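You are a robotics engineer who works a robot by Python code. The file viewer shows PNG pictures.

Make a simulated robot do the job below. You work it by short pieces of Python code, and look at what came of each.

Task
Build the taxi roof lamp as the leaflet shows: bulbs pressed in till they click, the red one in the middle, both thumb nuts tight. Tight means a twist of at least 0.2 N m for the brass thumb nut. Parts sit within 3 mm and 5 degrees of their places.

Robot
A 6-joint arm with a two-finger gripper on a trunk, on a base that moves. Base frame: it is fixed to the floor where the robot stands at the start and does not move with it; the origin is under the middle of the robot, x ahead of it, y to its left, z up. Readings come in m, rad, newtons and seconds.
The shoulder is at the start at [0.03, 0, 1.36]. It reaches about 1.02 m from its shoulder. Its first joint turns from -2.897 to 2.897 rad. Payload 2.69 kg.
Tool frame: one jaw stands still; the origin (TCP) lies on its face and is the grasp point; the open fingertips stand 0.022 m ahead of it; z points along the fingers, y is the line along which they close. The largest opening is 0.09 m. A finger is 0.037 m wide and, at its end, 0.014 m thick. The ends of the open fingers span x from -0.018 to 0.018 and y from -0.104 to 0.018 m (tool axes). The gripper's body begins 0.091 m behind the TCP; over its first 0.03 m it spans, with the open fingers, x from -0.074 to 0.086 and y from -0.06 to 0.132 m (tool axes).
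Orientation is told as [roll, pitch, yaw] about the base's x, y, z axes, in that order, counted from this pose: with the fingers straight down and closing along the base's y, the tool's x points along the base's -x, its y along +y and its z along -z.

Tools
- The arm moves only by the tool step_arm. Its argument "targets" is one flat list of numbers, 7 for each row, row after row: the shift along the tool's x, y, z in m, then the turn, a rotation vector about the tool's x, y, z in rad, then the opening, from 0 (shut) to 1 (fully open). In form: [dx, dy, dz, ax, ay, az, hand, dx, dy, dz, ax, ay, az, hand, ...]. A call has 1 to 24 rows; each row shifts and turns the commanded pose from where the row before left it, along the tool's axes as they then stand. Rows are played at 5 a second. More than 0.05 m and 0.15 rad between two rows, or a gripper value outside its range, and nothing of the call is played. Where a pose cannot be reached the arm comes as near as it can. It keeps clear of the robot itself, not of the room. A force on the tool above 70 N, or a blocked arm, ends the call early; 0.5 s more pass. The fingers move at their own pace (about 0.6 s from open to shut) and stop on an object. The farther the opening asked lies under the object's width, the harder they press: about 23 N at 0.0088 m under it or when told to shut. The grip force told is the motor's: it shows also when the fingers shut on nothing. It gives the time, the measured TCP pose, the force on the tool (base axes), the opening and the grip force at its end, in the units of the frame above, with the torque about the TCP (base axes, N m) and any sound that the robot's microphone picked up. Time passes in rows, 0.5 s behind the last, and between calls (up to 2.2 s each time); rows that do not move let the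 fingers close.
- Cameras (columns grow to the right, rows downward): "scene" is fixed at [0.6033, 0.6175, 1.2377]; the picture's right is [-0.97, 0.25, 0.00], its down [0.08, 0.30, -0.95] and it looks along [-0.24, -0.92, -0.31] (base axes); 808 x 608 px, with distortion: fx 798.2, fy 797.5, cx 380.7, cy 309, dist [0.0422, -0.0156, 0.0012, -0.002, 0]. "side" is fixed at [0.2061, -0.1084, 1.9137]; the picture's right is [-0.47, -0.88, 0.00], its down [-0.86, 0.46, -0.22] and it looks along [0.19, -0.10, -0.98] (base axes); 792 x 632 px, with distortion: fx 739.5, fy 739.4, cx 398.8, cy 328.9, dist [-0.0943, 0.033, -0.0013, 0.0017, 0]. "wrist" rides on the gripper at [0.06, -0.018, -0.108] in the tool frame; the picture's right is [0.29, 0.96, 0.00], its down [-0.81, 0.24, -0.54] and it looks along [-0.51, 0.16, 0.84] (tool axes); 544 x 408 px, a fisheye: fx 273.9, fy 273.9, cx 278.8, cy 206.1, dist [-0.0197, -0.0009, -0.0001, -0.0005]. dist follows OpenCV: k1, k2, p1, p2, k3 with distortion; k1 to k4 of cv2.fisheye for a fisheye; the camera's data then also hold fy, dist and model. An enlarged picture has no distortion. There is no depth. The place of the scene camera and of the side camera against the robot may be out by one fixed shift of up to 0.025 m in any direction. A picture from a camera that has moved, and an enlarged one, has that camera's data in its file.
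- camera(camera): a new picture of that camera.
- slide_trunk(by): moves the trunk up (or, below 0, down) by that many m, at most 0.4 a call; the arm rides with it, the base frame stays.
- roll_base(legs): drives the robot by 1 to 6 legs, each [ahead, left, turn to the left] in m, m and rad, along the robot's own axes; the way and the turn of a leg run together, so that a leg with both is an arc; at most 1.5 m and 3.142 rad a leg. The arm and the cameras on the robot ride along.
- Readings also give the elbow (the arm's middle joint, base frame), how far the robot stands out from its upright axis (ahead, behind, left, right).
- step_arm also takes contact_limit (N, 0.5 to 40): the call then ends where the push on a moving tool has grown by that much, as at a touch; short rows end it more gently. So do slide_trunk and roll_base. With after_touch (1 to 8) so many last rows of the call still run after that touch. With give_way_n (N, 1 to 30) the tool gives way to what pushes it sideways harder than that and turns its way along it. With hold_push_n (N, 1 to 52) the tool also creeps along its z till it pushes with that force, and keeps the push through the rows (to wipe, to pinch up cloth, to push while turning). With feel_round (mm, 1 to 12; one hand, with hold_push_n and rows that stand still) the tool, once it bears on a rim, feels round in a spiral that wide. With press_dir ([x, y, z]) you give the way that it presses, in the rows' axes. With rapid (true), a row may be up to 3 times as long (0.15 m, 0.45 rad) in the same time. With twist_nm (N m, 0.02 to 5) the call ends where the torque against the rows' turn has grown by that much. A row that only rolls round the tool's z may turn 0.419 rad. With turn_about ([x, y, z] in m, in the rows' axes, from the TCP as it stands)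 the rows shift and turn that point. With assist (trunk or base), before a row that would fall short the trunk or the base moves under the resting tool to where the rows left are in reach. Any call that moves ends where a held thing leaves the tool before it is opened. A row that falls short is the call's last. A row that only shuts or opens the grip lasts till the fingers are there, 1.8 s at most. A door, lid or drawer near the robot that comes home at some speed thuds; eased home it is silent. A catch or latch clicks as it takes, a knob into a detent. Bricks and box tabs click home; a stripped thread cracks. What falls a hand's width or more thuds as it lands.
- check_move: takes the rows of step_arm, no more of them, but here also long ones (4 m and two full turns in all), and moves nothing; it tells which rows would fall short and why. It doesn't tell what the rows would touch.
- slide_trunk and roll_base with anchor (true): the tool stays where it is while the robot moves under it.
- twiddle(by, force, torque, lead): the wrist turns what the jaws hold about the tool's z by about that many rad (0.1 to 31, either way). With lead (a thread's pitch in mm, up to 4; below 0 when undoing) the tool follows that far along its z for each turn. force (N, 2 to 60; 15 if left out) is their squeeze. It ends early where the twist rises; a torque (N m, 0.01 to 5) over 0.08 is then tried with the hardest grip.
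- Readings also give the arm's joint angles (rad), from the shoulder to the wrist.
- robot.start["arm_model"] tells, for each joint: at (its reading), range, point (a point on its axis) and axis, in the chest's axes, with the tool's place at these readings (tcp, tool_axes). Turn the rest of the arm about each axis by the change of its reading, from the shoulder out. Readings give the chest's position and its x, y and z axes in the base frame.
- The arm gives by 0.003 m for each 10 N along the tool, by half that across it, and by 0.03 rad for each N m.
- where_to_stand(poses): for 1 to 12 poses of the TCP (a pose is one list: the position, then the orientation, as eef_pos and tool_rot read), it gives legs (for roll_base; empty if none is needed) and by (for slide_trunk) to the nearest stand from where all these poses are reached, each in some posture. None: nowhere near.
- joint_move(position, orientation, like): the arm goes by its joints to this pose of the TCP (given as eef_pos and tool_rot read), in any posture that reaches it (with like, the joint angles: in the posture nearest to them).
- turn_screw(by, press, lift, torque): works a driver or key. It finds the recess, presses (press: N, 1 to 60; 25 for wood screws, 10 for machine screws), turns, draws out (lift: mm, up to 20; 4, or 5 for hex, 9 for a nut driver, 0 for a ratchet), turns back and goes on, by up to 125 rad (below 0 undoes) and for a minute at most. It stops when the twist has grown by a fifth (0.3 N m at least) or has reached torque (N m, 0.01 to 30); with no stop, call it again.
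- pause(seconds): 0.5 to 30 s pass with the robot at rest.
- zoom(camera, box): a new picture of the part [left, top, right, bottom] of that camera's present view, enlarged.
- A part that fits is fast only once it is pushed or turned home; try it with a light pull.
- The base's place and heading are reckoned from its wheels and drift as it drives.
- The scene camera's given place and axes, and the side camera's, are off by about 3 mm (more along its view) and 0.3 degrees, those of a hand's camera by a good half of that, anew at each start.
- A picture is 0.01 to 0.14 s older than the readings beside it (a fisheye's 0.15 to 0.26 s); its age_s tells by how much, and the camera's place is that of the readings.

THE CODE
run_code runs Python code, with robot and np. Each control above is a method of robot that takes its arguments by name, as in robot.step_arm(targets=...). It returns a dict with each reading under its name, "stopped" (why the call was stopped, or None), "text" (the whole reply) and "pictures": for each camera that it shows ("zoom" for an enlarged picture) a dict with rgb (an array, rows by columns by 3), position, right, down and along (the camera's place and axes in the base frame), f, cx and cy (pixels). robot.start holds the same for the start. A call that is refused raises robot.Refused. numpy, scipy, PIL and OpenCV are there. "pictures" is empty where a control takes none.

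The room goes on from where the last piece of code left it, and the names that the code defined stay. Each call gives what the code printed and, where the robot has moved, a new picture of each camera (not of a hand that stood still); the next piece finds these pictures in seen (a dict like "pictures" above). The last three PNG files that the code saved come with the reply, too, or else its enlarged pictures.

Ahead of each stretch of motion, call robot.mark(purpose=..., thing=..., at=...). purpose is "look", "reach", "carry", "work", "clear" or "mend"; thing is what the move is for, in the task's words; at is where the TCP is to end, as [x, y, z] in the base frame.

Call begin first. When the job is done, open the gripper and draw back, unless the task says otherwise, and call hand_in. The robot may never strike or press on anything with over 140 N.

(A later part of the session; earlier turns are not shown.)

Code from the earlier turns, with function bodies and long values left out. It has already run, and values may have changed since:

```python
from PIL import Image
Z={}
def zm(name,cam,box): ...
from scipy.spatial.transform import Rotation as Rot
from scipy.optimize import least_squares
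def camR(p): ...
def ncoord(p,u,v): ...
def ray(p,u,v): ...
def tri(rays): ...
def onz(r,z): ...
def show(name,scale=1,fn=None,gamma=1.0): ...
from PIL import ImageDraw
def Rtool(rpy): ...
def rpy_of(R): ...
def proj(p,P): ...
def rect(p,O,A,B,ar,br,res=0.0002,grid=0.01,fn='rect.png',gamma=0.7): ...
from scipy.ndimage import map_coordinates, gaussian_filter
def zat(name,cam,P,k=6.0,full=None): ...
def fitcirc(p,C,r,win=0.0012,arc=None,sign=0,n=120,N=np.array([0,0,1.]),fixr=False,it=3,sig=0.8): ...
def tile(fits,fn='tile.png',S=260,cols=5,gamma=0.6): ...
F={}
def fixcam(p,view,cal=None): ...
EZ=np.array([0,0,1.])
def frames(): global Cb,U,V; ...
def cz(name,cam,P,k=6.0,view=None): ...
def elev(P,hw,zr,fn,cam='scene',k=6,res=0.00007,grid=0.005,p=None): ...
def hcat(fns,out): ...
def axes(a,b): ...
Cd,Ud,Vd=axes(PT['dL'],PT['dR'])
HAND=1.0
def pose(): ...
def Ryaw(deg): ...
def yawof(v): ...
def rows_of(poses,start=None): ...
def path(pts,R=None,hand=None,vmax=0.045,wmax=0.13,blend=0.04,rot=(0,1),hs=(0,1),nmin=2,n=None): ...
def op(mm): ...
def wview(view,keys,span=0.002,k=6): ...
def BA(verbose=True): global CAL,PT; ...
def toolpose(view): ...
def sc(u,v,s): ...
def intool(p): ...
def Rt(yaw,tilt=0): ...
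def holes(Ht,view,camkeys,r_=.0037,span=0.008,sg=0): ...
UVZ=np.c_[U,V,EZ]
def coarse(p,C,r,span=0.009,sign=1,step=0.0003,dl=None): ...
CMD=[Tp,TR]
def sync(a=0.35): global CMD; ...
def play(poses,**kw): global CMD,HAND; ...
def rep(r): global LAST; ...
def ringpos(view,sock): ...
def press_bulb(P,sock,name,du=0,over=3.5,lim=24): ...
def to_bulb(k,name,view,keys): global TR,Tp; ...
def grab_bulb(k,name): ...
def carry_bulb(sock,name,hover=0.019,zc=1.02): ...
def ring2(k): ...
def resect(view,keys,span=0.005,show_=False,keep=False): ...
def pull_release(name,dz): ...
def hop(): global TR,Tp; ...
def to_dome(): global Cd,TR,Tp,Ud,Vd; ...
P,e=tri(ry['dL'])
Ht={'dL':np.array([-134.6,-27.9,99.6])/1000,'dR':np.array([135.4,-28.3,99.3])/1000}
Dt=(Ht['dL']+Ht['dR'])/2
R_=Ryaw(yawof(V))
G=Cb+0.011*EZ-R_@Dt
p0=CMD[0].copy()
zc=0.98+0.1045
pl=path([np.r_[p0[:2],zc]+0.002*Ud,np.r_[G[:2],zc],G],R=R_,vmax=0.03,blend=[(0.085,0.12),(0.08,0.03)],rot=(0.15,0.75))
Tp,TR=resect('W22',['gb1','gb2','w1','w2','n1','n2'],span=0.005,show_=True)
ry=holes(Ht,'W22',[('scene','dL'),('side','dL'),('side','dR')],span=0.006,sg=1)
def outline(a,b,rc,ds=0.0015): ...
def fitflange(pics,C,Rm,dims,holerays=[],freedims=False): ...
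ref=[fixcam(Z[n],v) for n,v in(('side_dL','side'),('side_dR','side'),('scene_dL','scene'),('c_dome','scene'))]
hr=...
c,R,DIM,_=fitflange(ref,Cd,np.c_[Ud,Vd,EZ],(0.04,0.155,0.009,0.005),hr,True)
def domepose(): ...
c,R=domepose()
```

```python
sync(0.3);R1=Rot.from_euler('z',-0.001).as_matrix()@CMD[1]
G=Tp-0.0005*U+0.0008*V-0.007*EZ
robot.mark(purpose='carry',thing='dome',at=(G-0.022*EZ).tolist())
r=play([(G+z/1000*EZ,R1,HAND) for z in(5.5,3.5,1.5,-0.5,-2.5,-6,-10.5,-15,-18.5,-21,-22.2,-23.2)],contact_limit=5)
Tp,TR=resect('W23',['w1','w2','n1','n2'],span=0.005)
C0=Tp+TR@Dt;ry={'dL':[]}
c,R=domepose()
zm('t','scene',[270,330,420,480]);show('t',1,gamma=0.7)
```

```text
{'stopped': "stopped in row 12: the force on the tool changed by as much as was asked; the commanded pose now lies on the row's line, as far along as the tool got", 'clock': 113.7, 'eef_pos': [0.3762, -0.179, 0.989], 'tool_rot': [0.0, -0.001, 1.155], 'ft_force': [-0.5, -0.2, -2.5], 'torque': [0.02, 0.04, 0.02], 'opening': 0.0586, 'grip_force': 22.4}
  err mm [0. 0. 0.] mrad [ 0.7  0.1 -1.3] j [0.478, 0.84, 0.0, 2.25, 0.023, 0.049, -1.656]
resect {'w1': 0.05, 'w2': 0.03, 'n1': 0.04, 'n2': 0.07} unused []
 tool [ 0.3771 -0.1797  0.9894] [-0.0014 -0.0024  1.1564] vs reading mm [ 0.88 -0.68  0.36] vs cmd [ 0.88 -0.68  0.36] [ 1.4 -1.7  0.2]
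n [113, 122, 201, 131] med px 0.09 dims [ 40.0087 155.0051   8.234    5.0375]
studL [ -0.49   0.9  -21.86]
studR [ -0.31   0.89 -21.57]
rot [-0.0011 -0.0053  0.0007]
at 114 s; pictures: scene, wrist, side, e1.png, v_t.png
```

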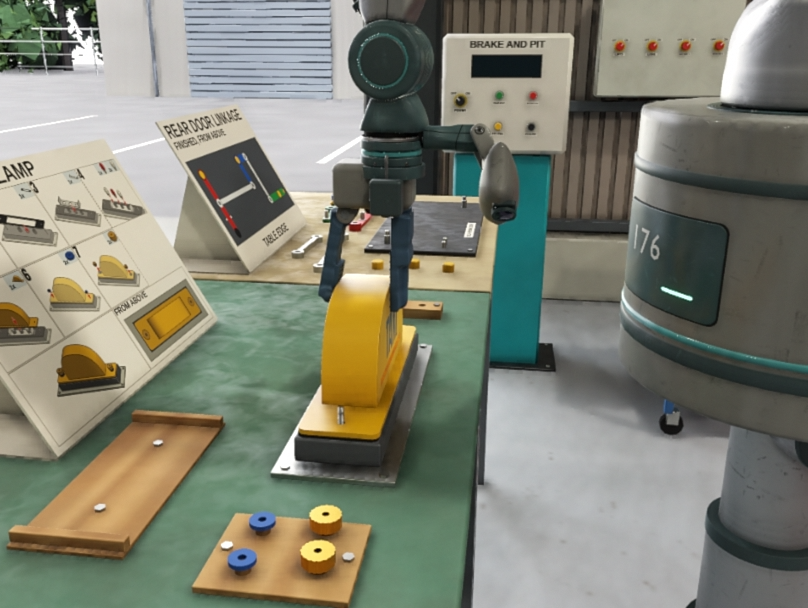

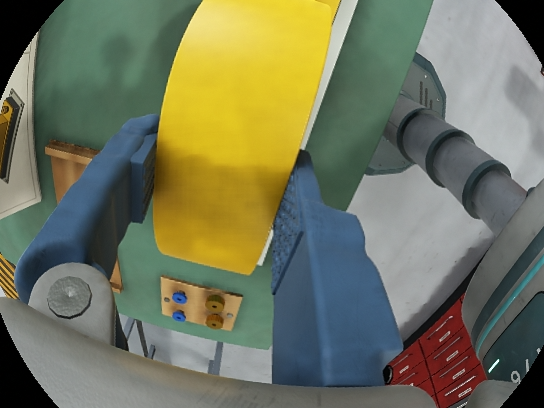

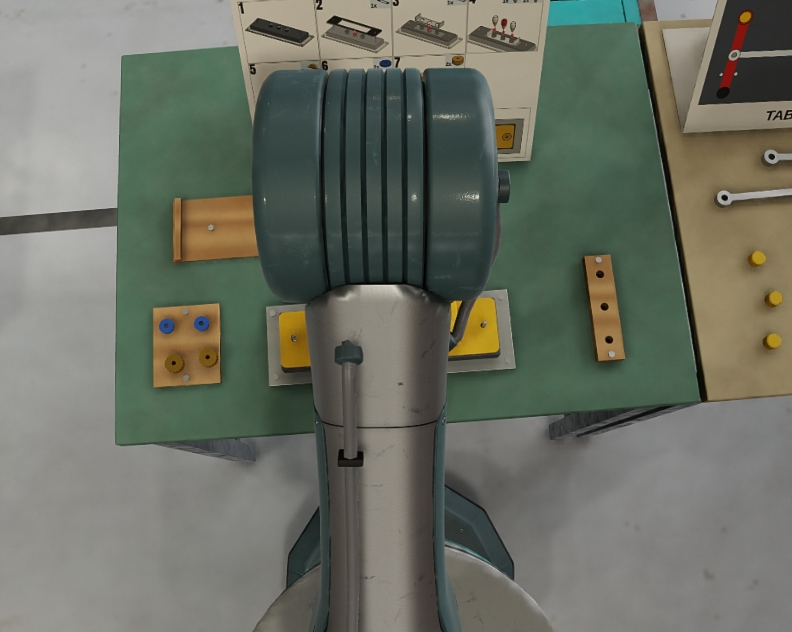

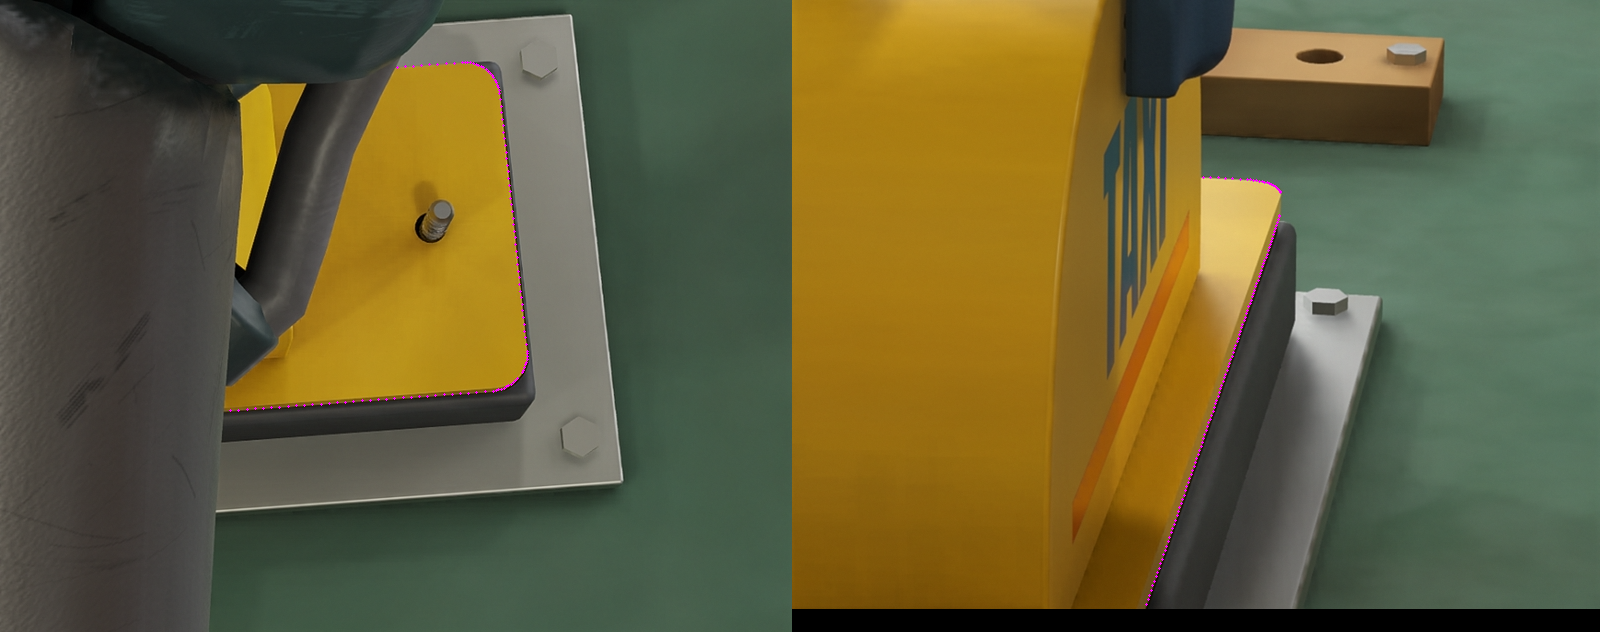

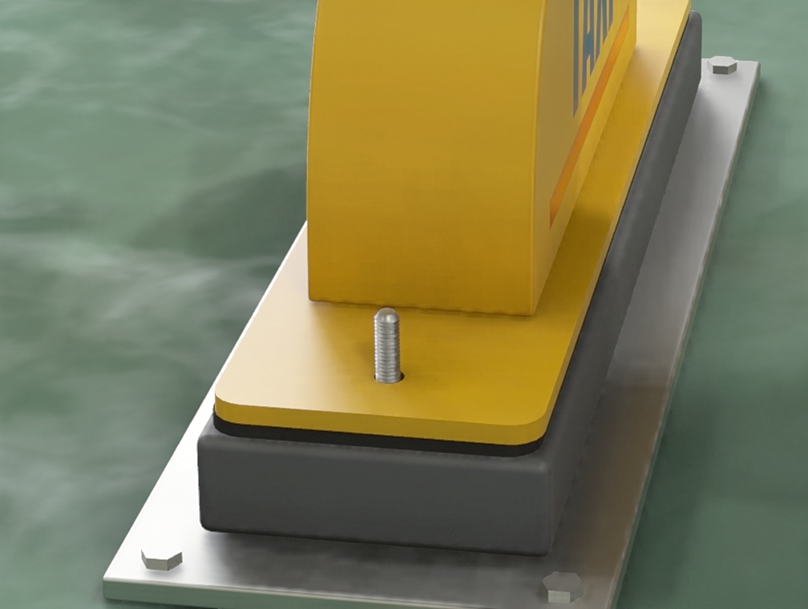

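```python
sync(0.3);R1=CMD[1];q=Tp-0.0003*V-0.0004*EZ
robot.mark(purpose='clear',thing='dome',at=(q+0.04*EZ).tolist())
r=play([(q,R1,op(57)),(q,R1,op(63)),(q-0.002*U+0.001*EZ,R1,op(68))])
RW=Rt(yawof(V),8);Et=np.array([0,0.0002,0.0111])
def wgrasp(k): return PT[k]-0.011*U-RW@Et
G=wgrasp('w2')-0.0025*U+0.0025*EZ;p0=CMD[0].copy()
robot.mark(purpose='reach',thing='washer',at=wgrasp('w2').tolist())
pl=path([np.r_[p0[:2],1.05]-0.001*U,np.r_[G[:2],1.02],G],R=RW,hand=op(32),vmax=0.036,blend=[(0.03,0.08),(0.13,0.11)],rot=(0.2,0.8),hs=(0.25,0.7))
print(len(pl));play(pl+[pl[-1]]*2)
Tp,TR=resect('W24',['w1','w2','n1','n2','studL','nb1','gb1','gb2'],span=0.005,show_=True)
print('off',np.round((Tp-wgrasp('w2'))@UVZ*1000,2))
p=cz('t','scene',PT['w2'],k=6);show('t',1.2,gamma=0.7)
```

```text
{'stopped': None, 'clock': 115.1, 'eef_pos': [0.3753, -0.179, 0.989], 'tool_rot': [0.0, 0.003, 1.157], 'ft_force': [0.4, 0.0, 0.4], 'torque': [0.01, -0.03, 0.01], 'opening': 0.0675, 'grip_force': 0.0}
  err mm [ 0.18  0.15 -0.96] mrad [-3.4  2.3  0.7] j [0.476, 0.84, 0.0, 2.257, -0.082, 0.042, -1.55]
16
{'stopped': None, 'clock': 119.3, 'eef_pos': [0.5366, 0.0483, 0.8793], 'tool_rot': [0.136, 0.006, 1.157], 'ft_force': [0.4, -0.1, -0.3], 'torque': [0.0, 0.01, -0.02], 'opening': 0.0323, 'grip_force': 0.1}
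  extra {'mean force': [0.13, -0.13, 0.29]}
  err mm [-0.66  0.55 -1.2 ] mrad [-7.  -0.9 -1. ] j [-0.068, 1.203, 0.0, 1.66, 0.152, 0.401, -1.232]
resect {'w1': 0.03, 'w2': 0.01, 'n2': 0.01, 'gb1': 0.05} unused ['n1', 'studL', 'nb1', 'gb2']
 tool [0.5359 0.0487 0.8809] [0.1345 0.0038 1.1569] vs reading mm [-0.73  0.39  1.56] vs cmd [-1.39  0.94  0.36] [-5.6 -3.1 -1.1]
off [-4.15  0.3   2.86]
at 119 s; pictures: scene, wrist, side, tile0.png, v_t.png
```

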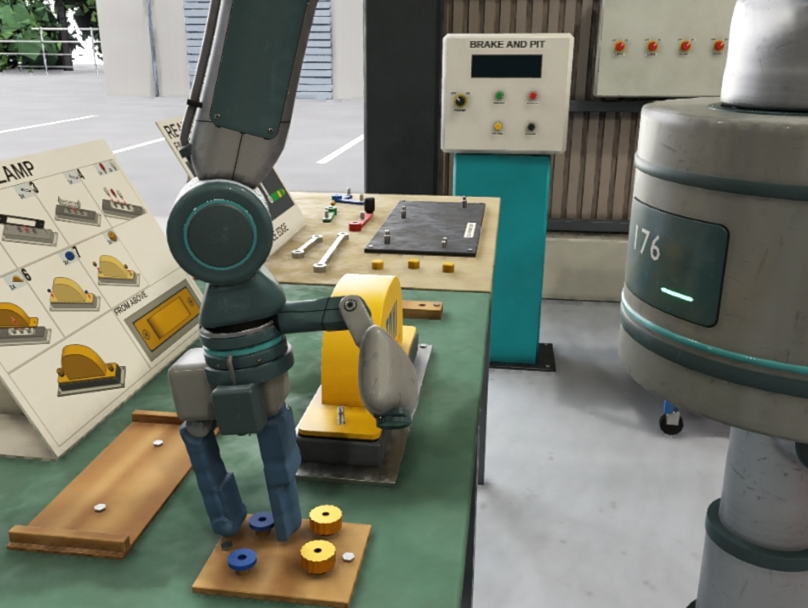

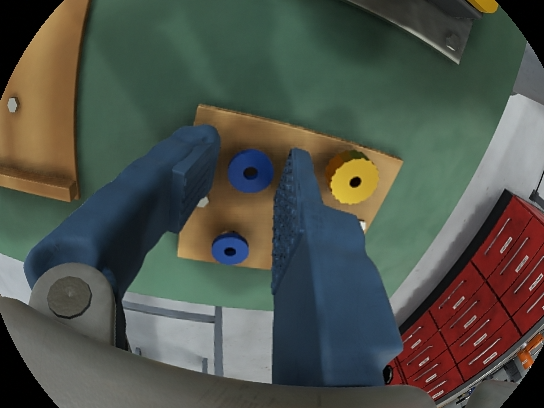

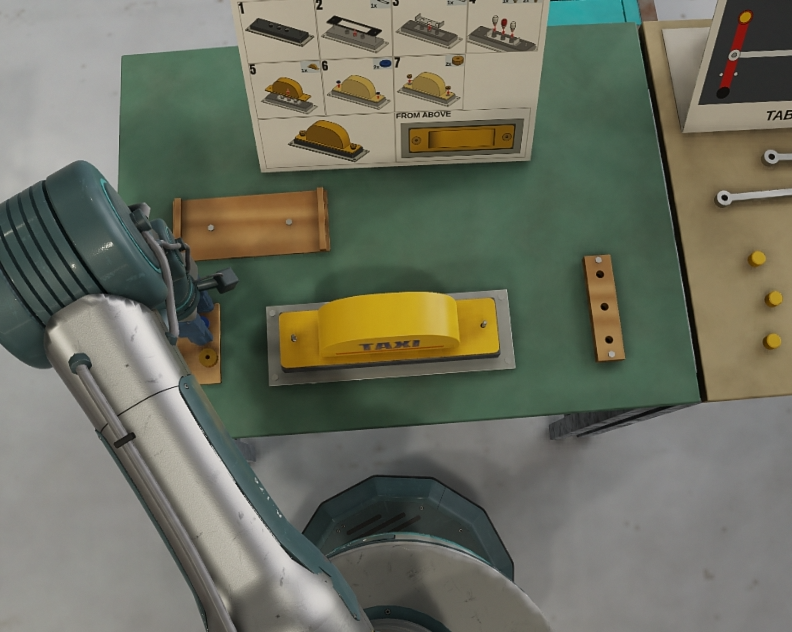

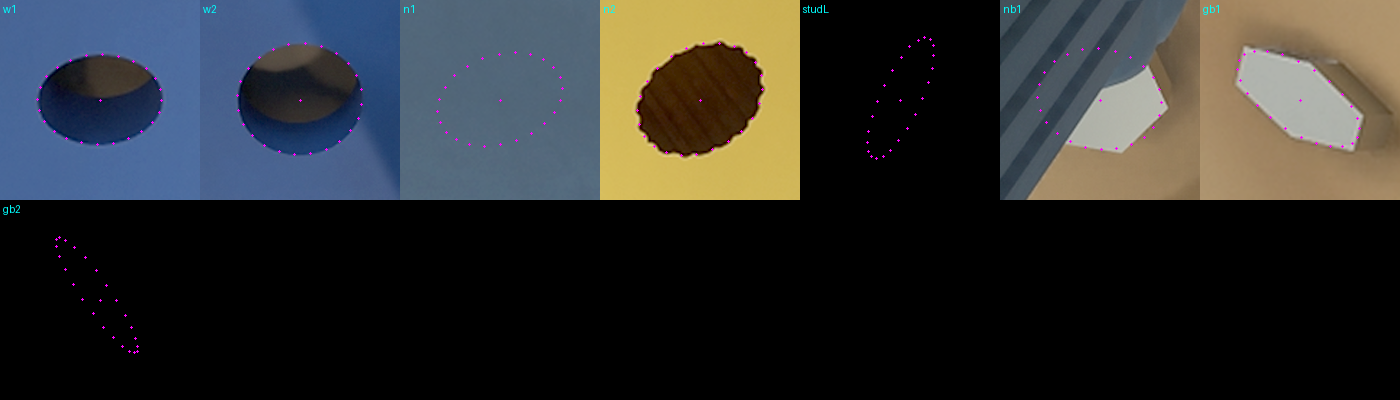

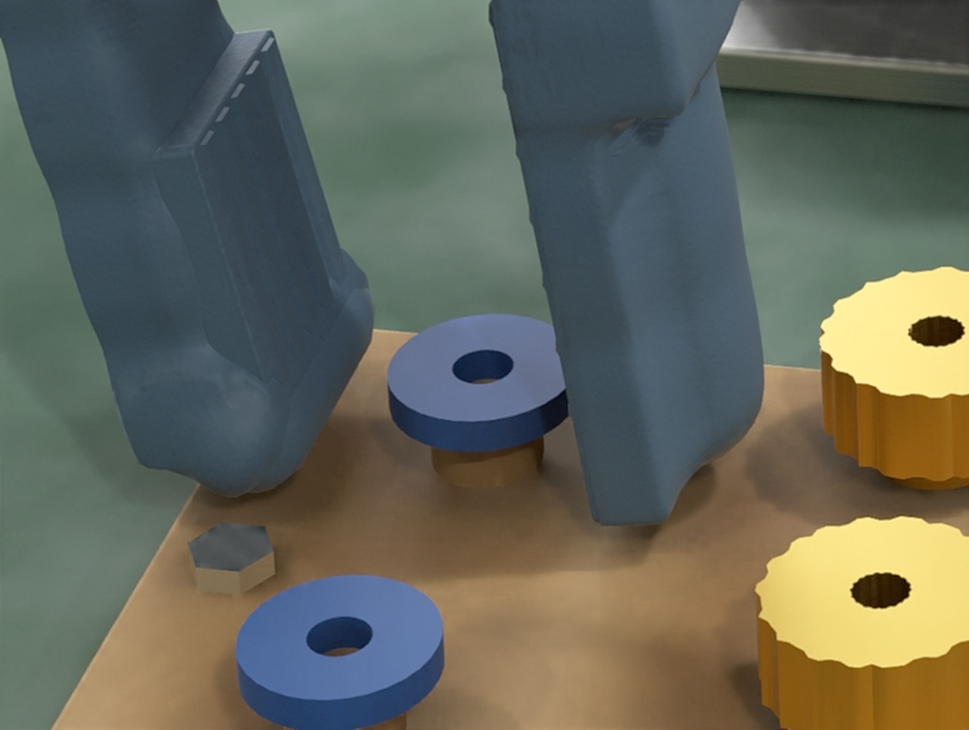

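```python
def fit3d(p,C,N,radii,win=0.0008,arcs=None):
    # pose of concentric coplanar circles of known radii from one or more pictures
    ps=p if isinstance(p,list) else [p];obs=[];fl=[]
    for q in ps:
        C1=fitcirc(q,coarse(q,C,radii[0],.004,1),radii[0],win=.0007,N=N)['C']
        for r_ in radii:
            f=fitcirc(q,C1,r_,win=win,N=N);fl.append((str(r_),f))
            obs.append((np.array(q['position']),np.array([ray(q,*e)[1] for e in f['E']]),r_))
    A=np.cross(N,[0,1,0]);A/=np.linalg.norm(A);B=np.cross(N,A)
    def res(x):
        c=C+x[:3];n=N+x[3]*A+x[4]*B;n/=np.linalg.norm(n);out=[]
        for o,D,r_ in obs:
            X=o+D*(((c-o)@n)/(D@n))[:,None];out.append((np.linalg.norm(X-c,axis=1)-r_)*1000)
        return np.concatenate(out)
    s=least_squares(res,np.zeros(5),x_scale=1e-3,loss='soft_l1',f_scale=0.1)
    s=least_squares(res,s.x,x_scale=1e-3,loss='cauchy',f_scale=0.03)
    n=N+s.x[3]*A+s.x[4]*B;tile(fl);return C+s.x[:3],n/np.linalg.norm(n),np.median(np.abs(s.fun))
def grab_washer(k,view,keys):
    global Tp,TR,Wt,Wn
    sync(0.4);G=wgrasp(k)
    robot.mark(purpose='reach',thing='washer',at=G.tolist())
    r=play([((Tp+G)/2,RW,op(29)),(G,RW,op(25.8)),(G,RW,op(22.6)),(G,RW,op(19.5)),(G,RW,op(16.4))])
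    Tp,TR=resect(view,keys,span=0.005)
    print('off',np.round((Tp-G)@UVZ*1000,2))
    pw=cz('tw','wrist',PT[k],view=view);ps=cz('t','scene',PT[k],k=6);show('t',1.2,gamma=0.7)
    for pp in([pw],[pw,ps]):
        c,n,e=fit3d(pp,PT[k],EZ,[.0035,.011]);Wt=TR.T@(c-Tp);Wn=TR.T@n
        print(np.round((c-PT[k])@UVZ*1000,2),np.round(n@UVZ,3),round(e,3),'in tool',np.round(Wt*1000,2))
grab_washer('w2','W25',['w1','n2','gb1','nb2','nb1'])
```

```text
{'stopped': None, 'clock': 121.0, 'eef_pos': [0.541, 0.0441, 0.8769], 'tool_rot': [0.145, 0.006, 1.158], 'ft_force': [-0.1, -0.1, 0.9], 'torque': [-0.01, 0.02, 0.02], 'opening': 0.0213, 'grip_force': 11.9}
  extra {'mean force': [-0.2, 0.46, 0.83]}
  err mm [ 1.45 -2.65 -1.1 ] mrad [-3.3  7.3 -0.1] j [-0.061, 1.216, 0.0, 1.632, 0.15, 0.424, -1.237]
resect {'w1': 0.03, 'n2': 0.0, 'gb1': 0.02, 'nb2': 0.07} unused ['nb1']
 tool [0.5405 0.0455 0.8778] [0.1436 0.0039 1.158 ] vs reading mm [-0.5   1.38  0.92] vs cmd [ 0.95 -1.26 -0.18] [-2.   5.2 -0.1]
off [ 1.38 -0.78 -0.18]
[ 0.87 -0.22  0.27] [-0.009  0.001  1.   ] 0.042 in tool [ -0.6  -10.16   9.16]
[ 0.83 -0.16  0.14] [-0.008  0.001  1.   ] 0.03 in tool [ -0.66 -10.14   9.28]
at 121 s; pictures: scene, wrist, side, v_t.png, tile.png
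```

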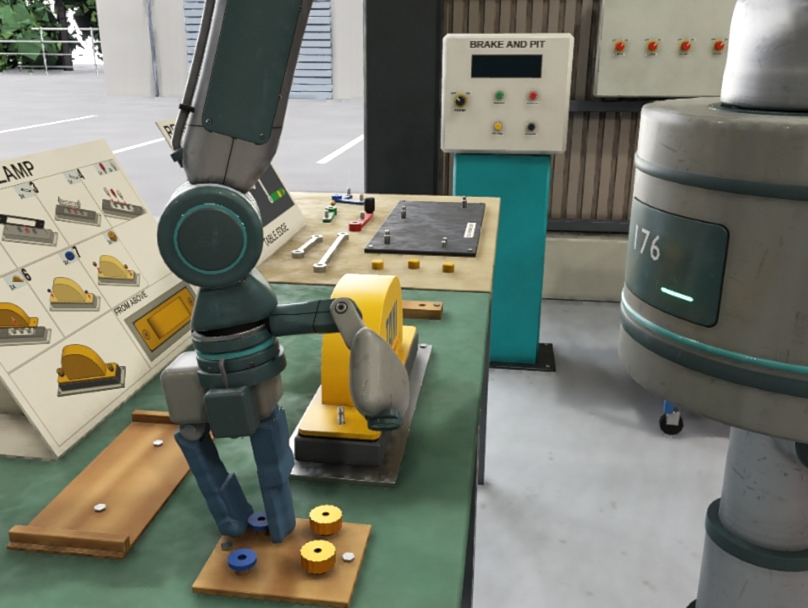

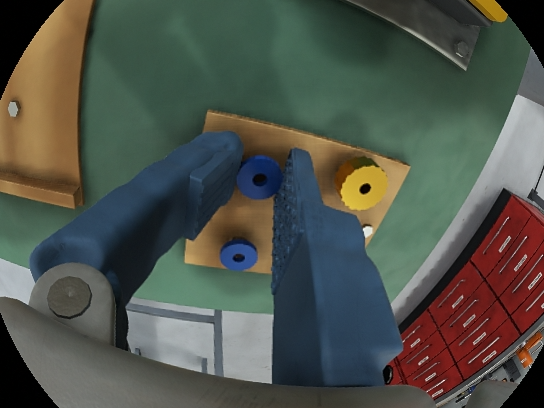

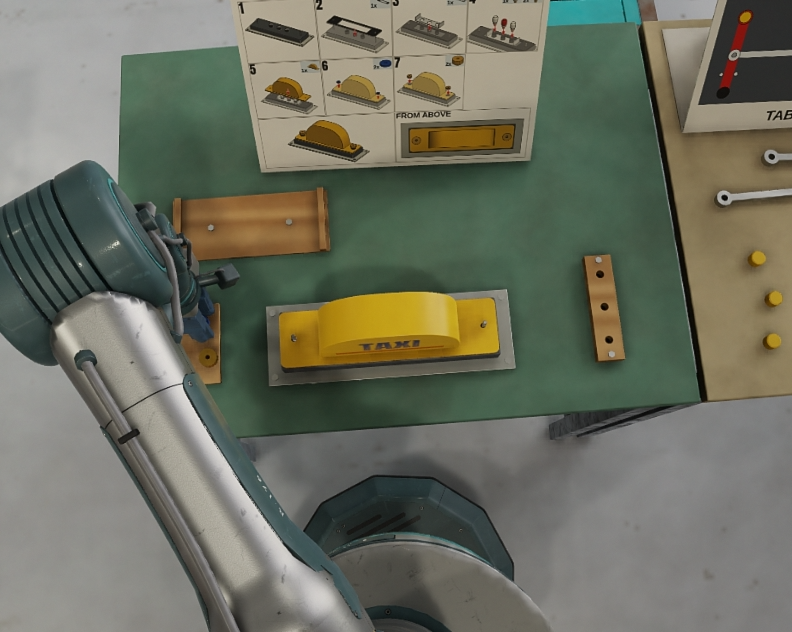

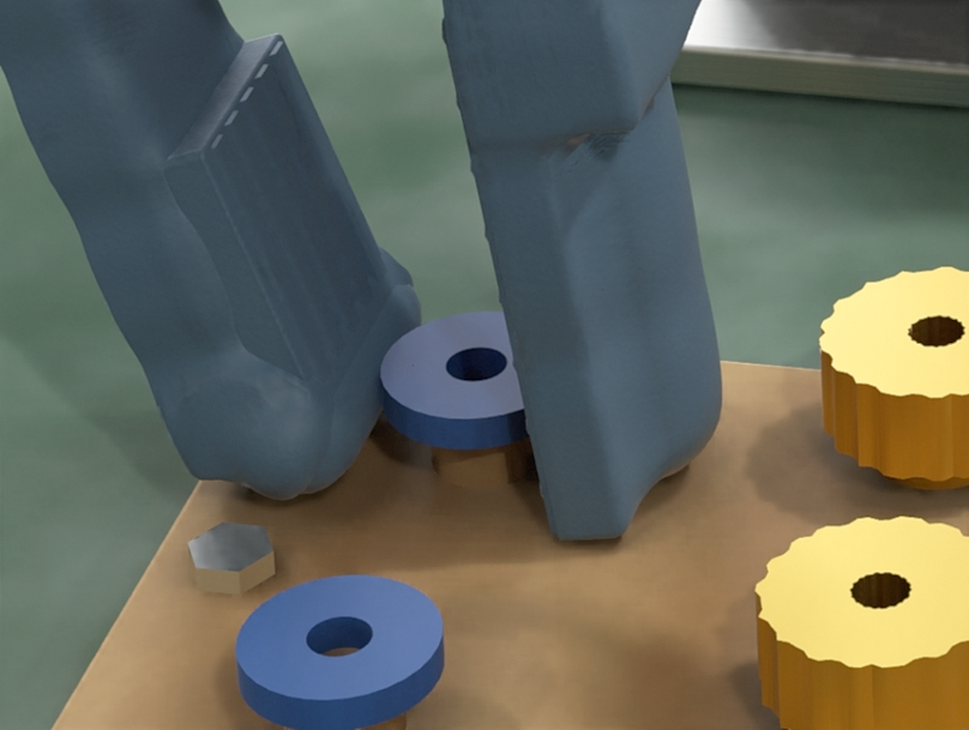

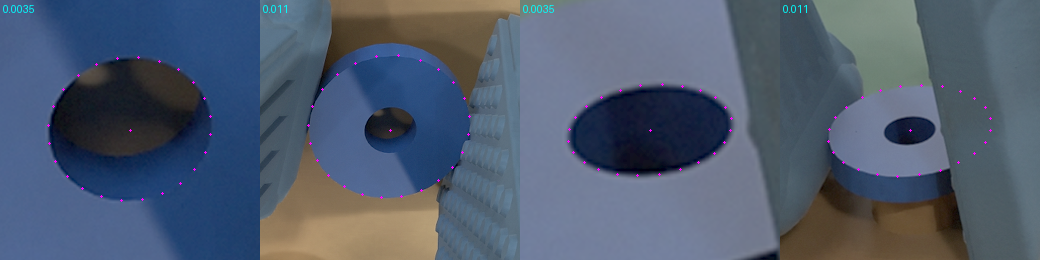

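```python
C0=Cb-0.017*EZ
pics=[cz('f1','side',C0+0.125*V),cz('f2','side',C0-0.125*V),cz('f3','scene',C0+0.11*V)]
DC,DR_,_,_=fitflange(pics,C0,UVZ,DIM)
print(np.round((DC-C0)@UVZ*1000,2),Rot.from_matrix(UVZ.T@DR_).as_rotvec())
def carry_washer(stud,zc,hover=0.0095):
    sync(0.4);G=PT[stud]+hover*EZ-RW@Wt;p0=CMD[0].copy()
    robot.mark(purpose='carry',thing='washer',at=(G-0.015*EZ).tolist())
    pl=path([np.r_[p0[:2],zc],np.r_[G[:2],zc],G],R=RW,vmax=0.024,blend=[(0.065,0.07),(0.06,0.025)])
    print(len(pl));return play(pl+[pl[-1]]*2)
r=carry_washer('studL',0.962)
Tp,TR=resect('W26',['w1','n1','n2','gb1','gb2','nb1','nb2','pLf','pLn'],span=0.005,show_=True)
P=Tp+TR@Wt
pw=cz('tw','wrist',P,view='W26');ps=cz('t','scene',P,k=6);show('t',1.2,gamma=0.7)
for pp in([pw],[pw,ps]):
    c,n,e=fit3d(pp,P,EZ,[.0035,.011])
    print(np.round((c-PT['studL'])@UVZ*1000,2),np.round(n@UVZ,3),round(e,3),'in tool',np.round(TR.T@(c-Tp)*1000,2))
```

```text
n [163, 165, 117] med px 0.15 dims [ 40.0087 155.0051   8.234    5.0375]
[-0.63  0.97  0.24] [-0.0027  0.0005 -0.0006]
13
{'stopped': None, 'clock': 124.1, 'eef_pos': [0.4497, -0.0673, 0.9264], 'tool_rot': [0.145, 0.004, 1.159], 'ft_force': [-0.5, -0.9, 0.4], 'torque': [0.02, 0.01, 0.01], 'opening': 0.0213, 'grip_force': 12.9}
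  extra {'mean force': [0.35, 0.14, 0.46]}
  err mm [ 0.41 -1.14 -0.74] mrad [-1.5  6.5  0.9] j [0.175, 1.038, 0.0, 1.981, 0.117, 0.262, -1.447]
resect {'w1': 0.03, 'n1': 0.05, 'n2': 0.05, 'gb1': 0.02, 'gb2': 0.05, 'nb1': 0.04, 'nb2': 0.03} unused ['pLf', 'pLn']
 tool [ 0.449  -0.0667  0.9271] [0.1438 0.0033 1.1588] vs reading mm [-0.73  0.65  0.74] vs cmd [-0.32 -0.49 -0.  ] [-1.4  5.2  0.7]
[-0.21 -4.47  7.57] [-0.    -0.156  0.988] 0.291 in tool [  3.2  -10.34  11.18]
[ 0.6  -3.93  7.98] [-0.007  0.004  1.   ] 0.167 in tool [  2.66 -11.08  10.66]
at 124 s; pictures: scene, wrist, side, tile0.png, v_t.png, tile.png
```

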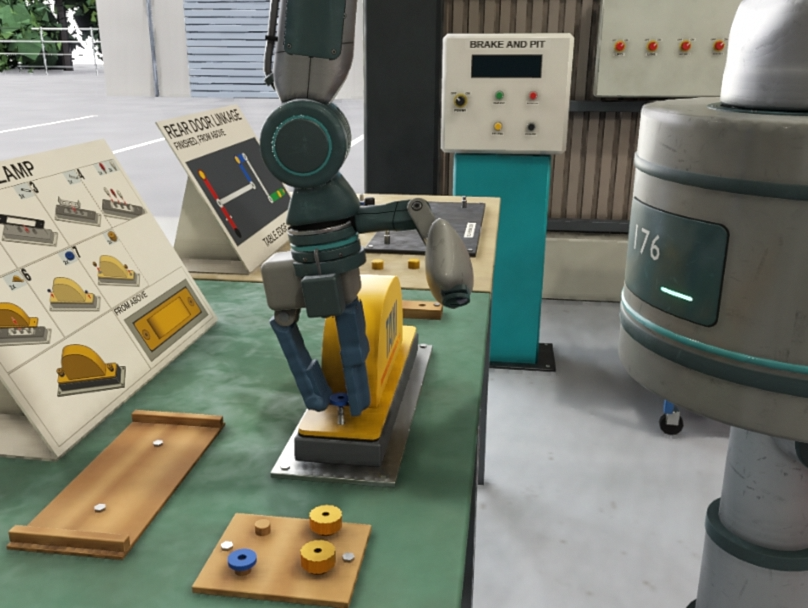

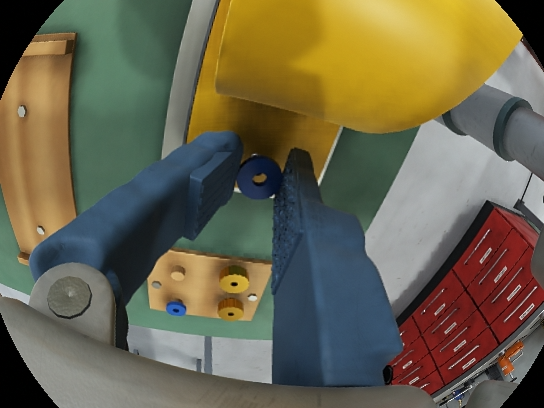

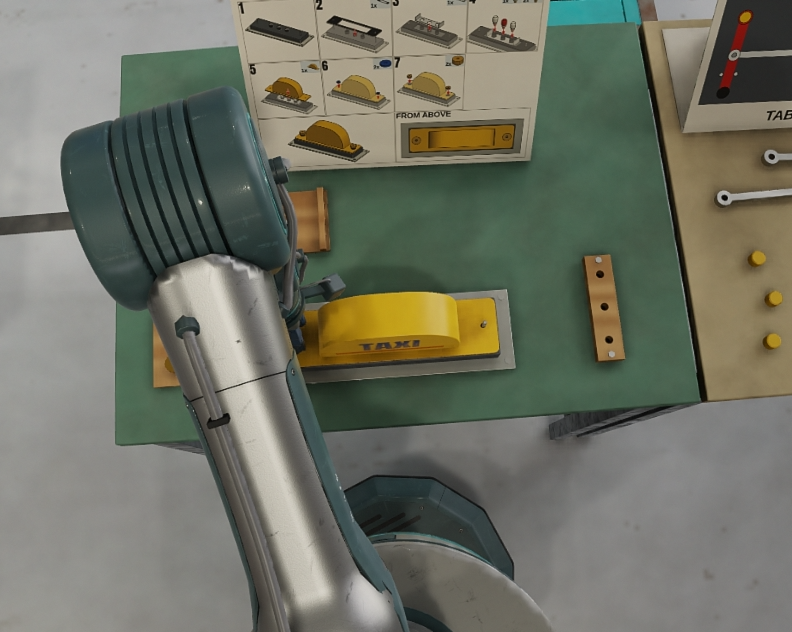

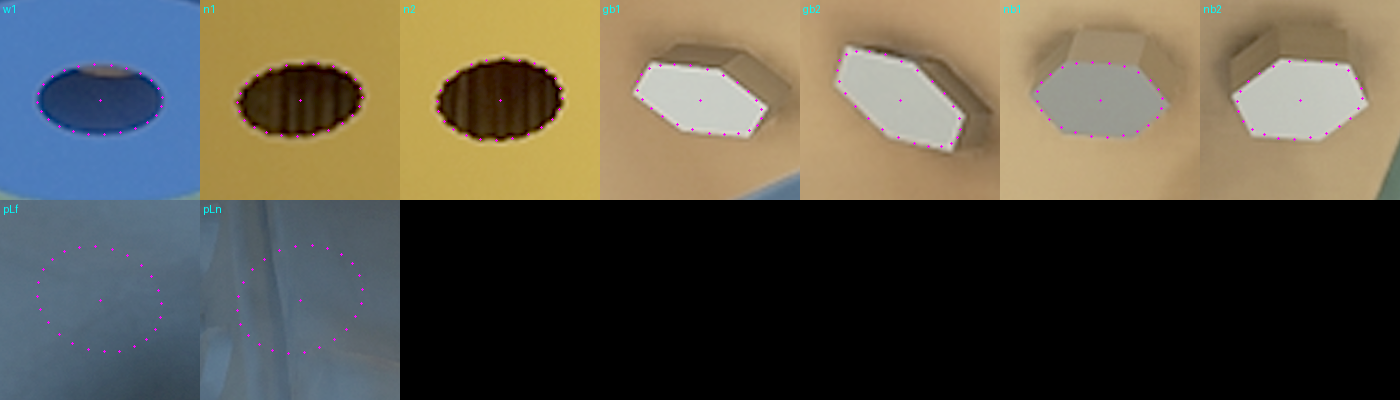

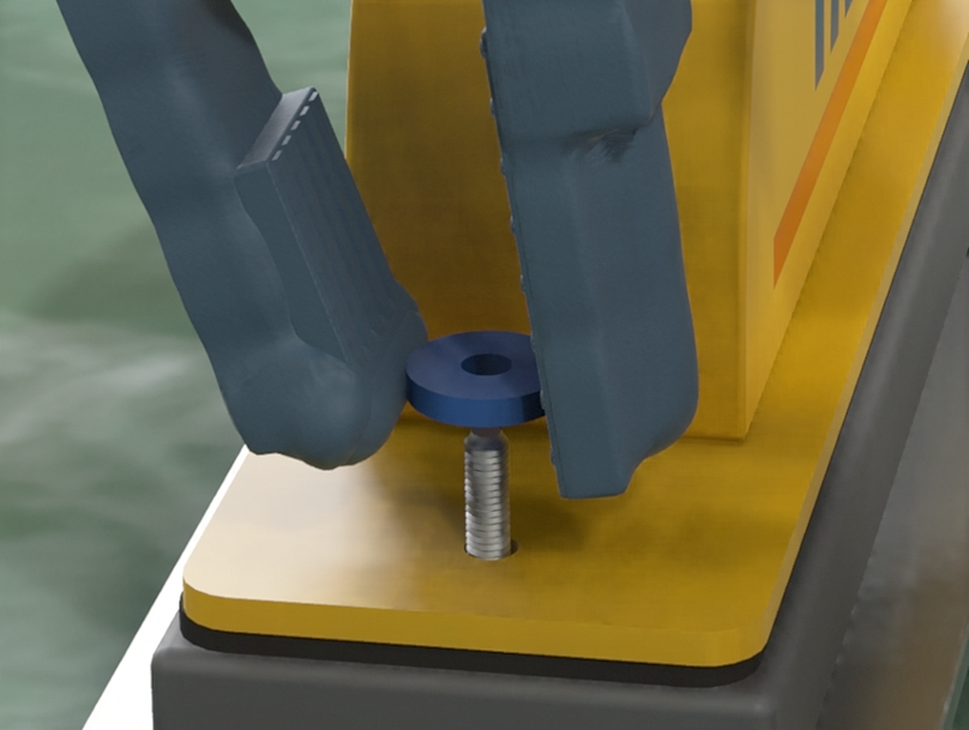

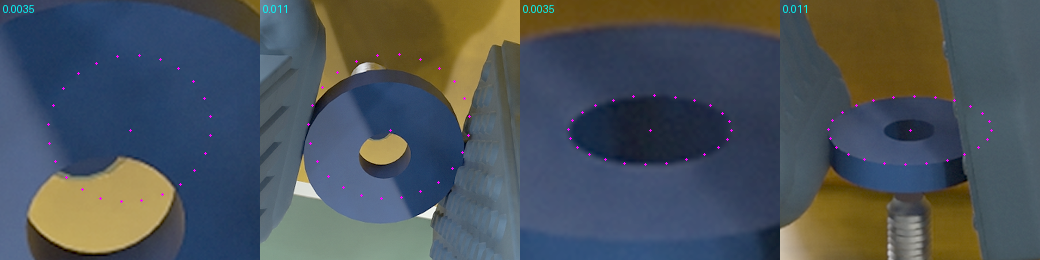

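```python
def fit3d(p,C,N,radii,win=0.0006):
    ps=p if isinstance(p,list) else [p];obs=[];fl=[]
    for q in ps:
        C1=coarse(q,C,radii[-1],.0012,0,step=0.0002,dl=0.0003)
        for r_ in radii:
            f=fitcirc(q,C1,r_,win=win,N=N);fl.append((str(r_),f))
            obs.append((np.array(q['position']),np.array([ray(q,*e)[1] for e in f['E']]),r_))
    A=np.cross(N,[0,1,0]);A/=np.linalg.norm(A);B=np.cross(N,A)
    def res(x):
        c=C+x[:3];n=N+x[3]*A+x[4]*B;n/=np.linalg.norm(n);out=[]
        for o,D,r_ in obs:
            X=o+D*(((c-o)@n)/(D@n))[:,None];out.append((np.linalg.norm(X-c,axis=1)-r_)*1000)
        return np.concatenate(out)
    s=least_squares(res,np.zeros(5),x_scale=1e-3,loss='soft_l1',f_scale=0.1)
    s=least_squares(res,s.x,x_scale=1e-3,loss='cauchy',f_scale=0.03)
    n=N+s.x[3]*A+s.x[4]*B;tile(fl);return C+s.x[:3],n/np.linalg.norm(n),np.median(np.abs(s.fun))
for pp in([pw],[pw,ps]):
    c,n,e=fit3d(pp,P,EZ,[.0035,.011])
    print(np.round((c-PT['studL'])@UVZ*1000,2),np.round(n@UVZ,3),round(e,3),'in tool',np.round(TR.T@(c-Tp)*1000,2))
print('model',np.round((P-PT['studL'])@UVZ*1000,2))
```

```text
[-0.06 -0.8   9.81] [-0.007  0.008  1.   ] 0.045 in tool [ -0.47 -10.17   8.92]
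[-0.12 -0.66  9.53] [-0.007  0.001  1.   ] 0.042 in tool [ -0.61 -10.15   9.22]
model [-0.14 -0.61  9.46]
at 124 s; pictures: tile.png
```

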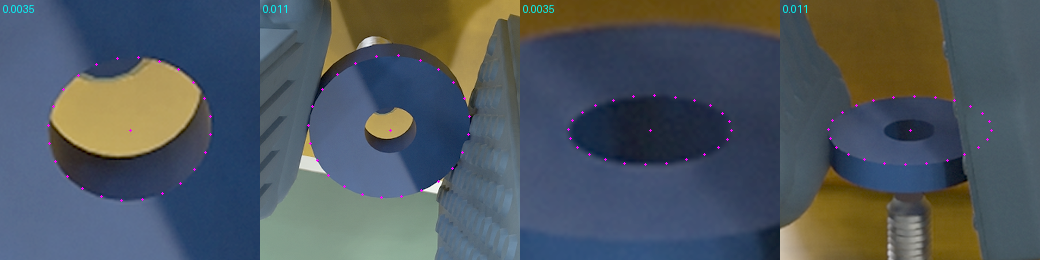

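```python
def lower_washer(c,stud,gain=0.75):
    sync(0.0);d=c-PT[stud];h=d[2]*1000
    G=Tp-np.r_[d[:2]*gain,d[2]]
    robot.mark(purpose='carry',thing='washer',at=(G-0.0046*EZ).tolist())
    return play([(G+z/1000*EZ,CMD[1],HAND) for z in(h-1.5,5.8,4,2,-0.5,-3,-4.6)],contact_limit=3.5)
r=lower_washer(c,'studL')
ps=cz('t','scene',PT['studL'],k=6);show('t',1.2,gamma=0.7)
zm('tw','wrist',[215,135,305,225]);show('tw',1.2,gamma=0.7)
```

```text
{'stopped': None, 'clock': 126.0, 'eef_pos': [0.4489, -0.0669, 0.9145], 'tool_rot': [0.145, 0.004, 1.159], 'ft_force': [-0.1, 0.1, -0.3], 'torque': [0.03, -0.02, 0.0], 'opening': 0.0213, 'grip_force': 12.5}
  err mm [-0.35 -0.66  1.49] mrad [-1.5  6.5  0.9] j [0.175, 1.072, 0.0, 1.962, 0.122, 0.248, -1.454]
at 126 s; pictures: scene, wrist, side, v_t.png, v_tw.png
```

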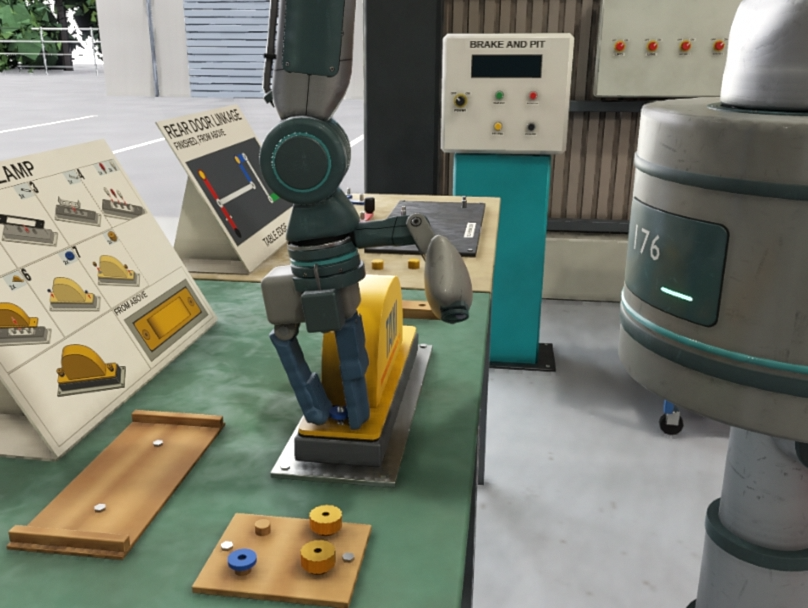

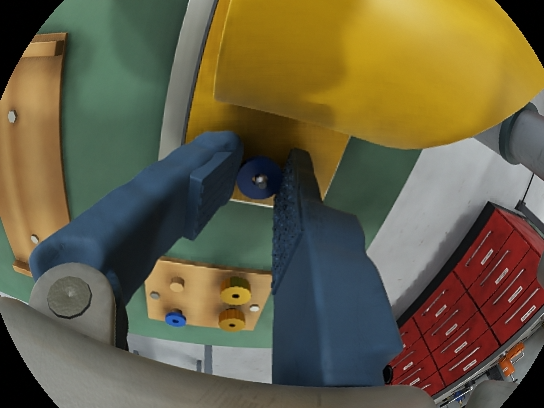

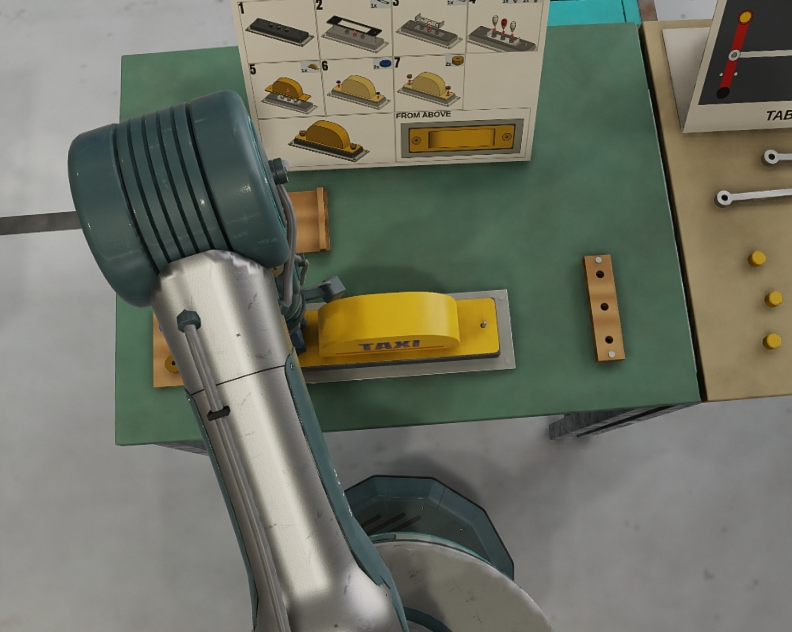

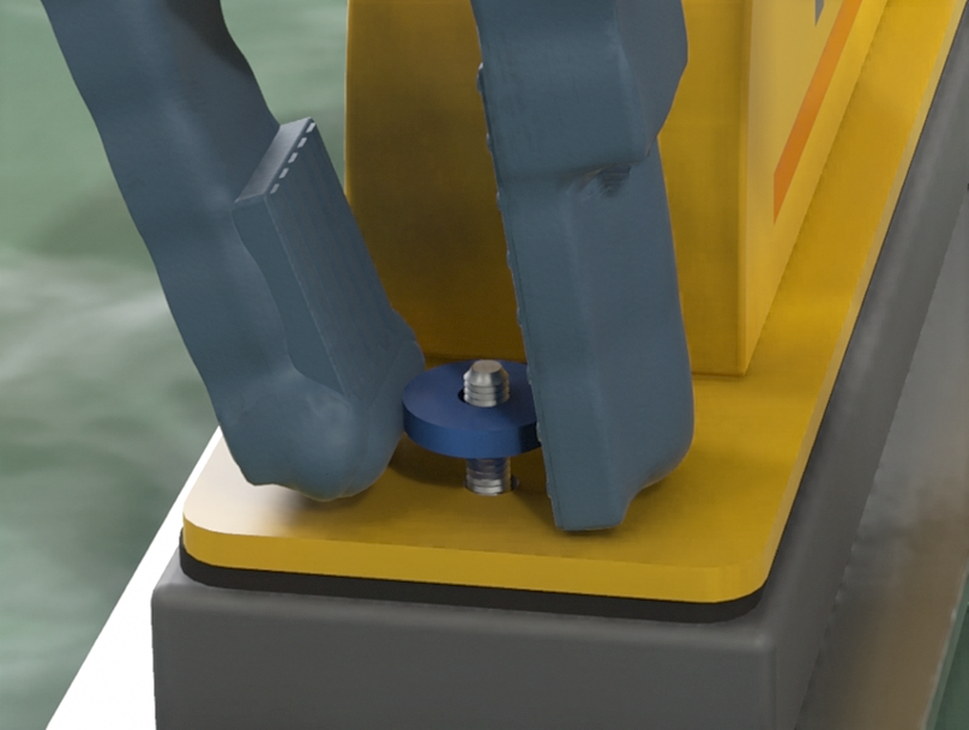

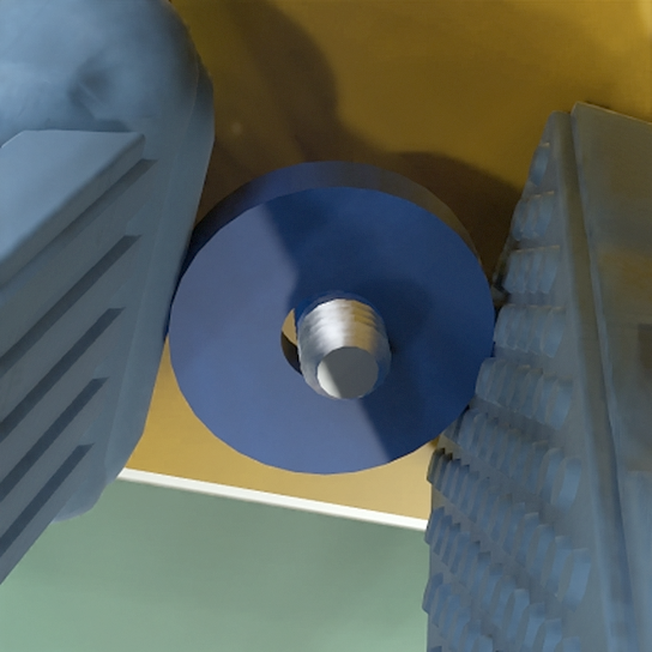

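```python
def release_washer():
    q=CMD[0]-0.0003*U;R1=CMD[1]
    robot.mark(purpose='clear',thing='washer',at=(q+0.03*EZ).tolist())
    return play([(q,R1,op(20)),(q-0.0005*U,R1,op(24)),(q-0.002*U+0.0005*EZ,R1,op(29))])
Tp,TR=resect('W27',['w1','n1','n2','gb1','gb2','studL'],span=0.004);sync(0.3)
release_washer()
G=wgrasp('w1')-0.002*U+0.0025*EZ;p0=CMD[0].copy()
robot.mark(purpose='reach',thing='washer',at=wgrasp('w1').tolist())
pl=path([np.r_[p0[:2],0.96]-0.001*U,np.r_[G[:2],0.955],G],R=RW,hand=op(32),vmax=0.03,blend=[(0.025,0.06),(0.08,0.05)],hs=(0.1,0.3))
print(len(pl));play(pl+[pl[-1]]*2)
Tp,TR=resect('W28',['w1','n1','n2','nb1','nb2','gb1'],span=0.005)
print('off',np.round((Tp-wgrasp('w1'))@UVZ*1000,2))
def washer_seat(stud,cams):
    C=PT[stud]-0.0128*EZ;fl=[];rr=[]
    for cam in cams:
        p=cz('t'+cam,cam,C);f=fitcirc(p,coarse(p,C,.011,.004,0,dl=0.0003),.011,win=.0006);fl.append((cam,f));rr.append(ray(p,*f['uv']));print(cam,np.round((f['C']-C)@UVZ*1000,2),round(f['r']*2000,2))
    tile(fl,S=400)
washer_seat('studL',['side','scene'])
```

```text
resect {'w1': 0.04, 'n1': 0.06, 'n2': 0.03, 'gb1': 0.03, 'gb2': 0.03, 'studL': 0.01} unused []
 tool [ 0.4499 -0.0664  0.9132] [0.1433 0.0034 1.1588] vs reading mm [ 0.98  0.47 -1.28] vs cmd [ 0.63 -0.2   0.2 ] [-1.7  4.7  0.8]
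{'stopped': None, 'clock': 127.5, 'eef_pos': [0.4479, -0.0661, 0.9135], 'tool_rot': [0.138, 0.004, 1.159], 'ft_force': [-0.7, 0.4, 1.3], 'torque': [-0.01, 0.0, 0.0], 'opening': 0.0283, 'grip_force': 0.1}
  err mm [ 0.13 -0.59 -0.22] mrad [-3.8 -1.3  0.7] j [0.173, 1.07, 0.0, 1.97, 0.129, 0.236, -1.459]
13
{'stopped': None, 'clock': 130.6, 'eef_pos': [0.5582, 0.0951, 0.8804], 'tool_rot': [0.136, 0.004, 1.159], 'ft_force': [0.6, -0.9, 0.5], 'torque': [-0.01, 0.0, -0.03], 'opening': 0.0313, 'grip_force': 0.2}
  extra {'mean force': [-0.45, 0.26, 0.17]}
  err mm [-0.38 -0.1  -0.09] mrad [-5.1 -1.7  1. ] j [-0.148, 1.232, 0.0, 1.562, 0.157, 0.468, -1.154]
resect {'w1': 0.01, 'n1': 0.01, 'n2': 0.01, 'nb1': 0.06, 'nb2': 0.01} unused ['gb1']
 tool [0.557  0.0965 0.8794] [0.1365 0.0034 1.1584] vs reading mm [-1.22  1.38 -1.02] vs cmd [-1.6   1.28 -1.12] [-4.4 -1.5  0.4]
off [-3.98  0.53  1.38]
side [-0.35  0.07  0.  ] 22.02
scene [-0.32  0.53  0.  ] 21.92
at 131 s; pictures: scene, wrist, side, tile.png
```

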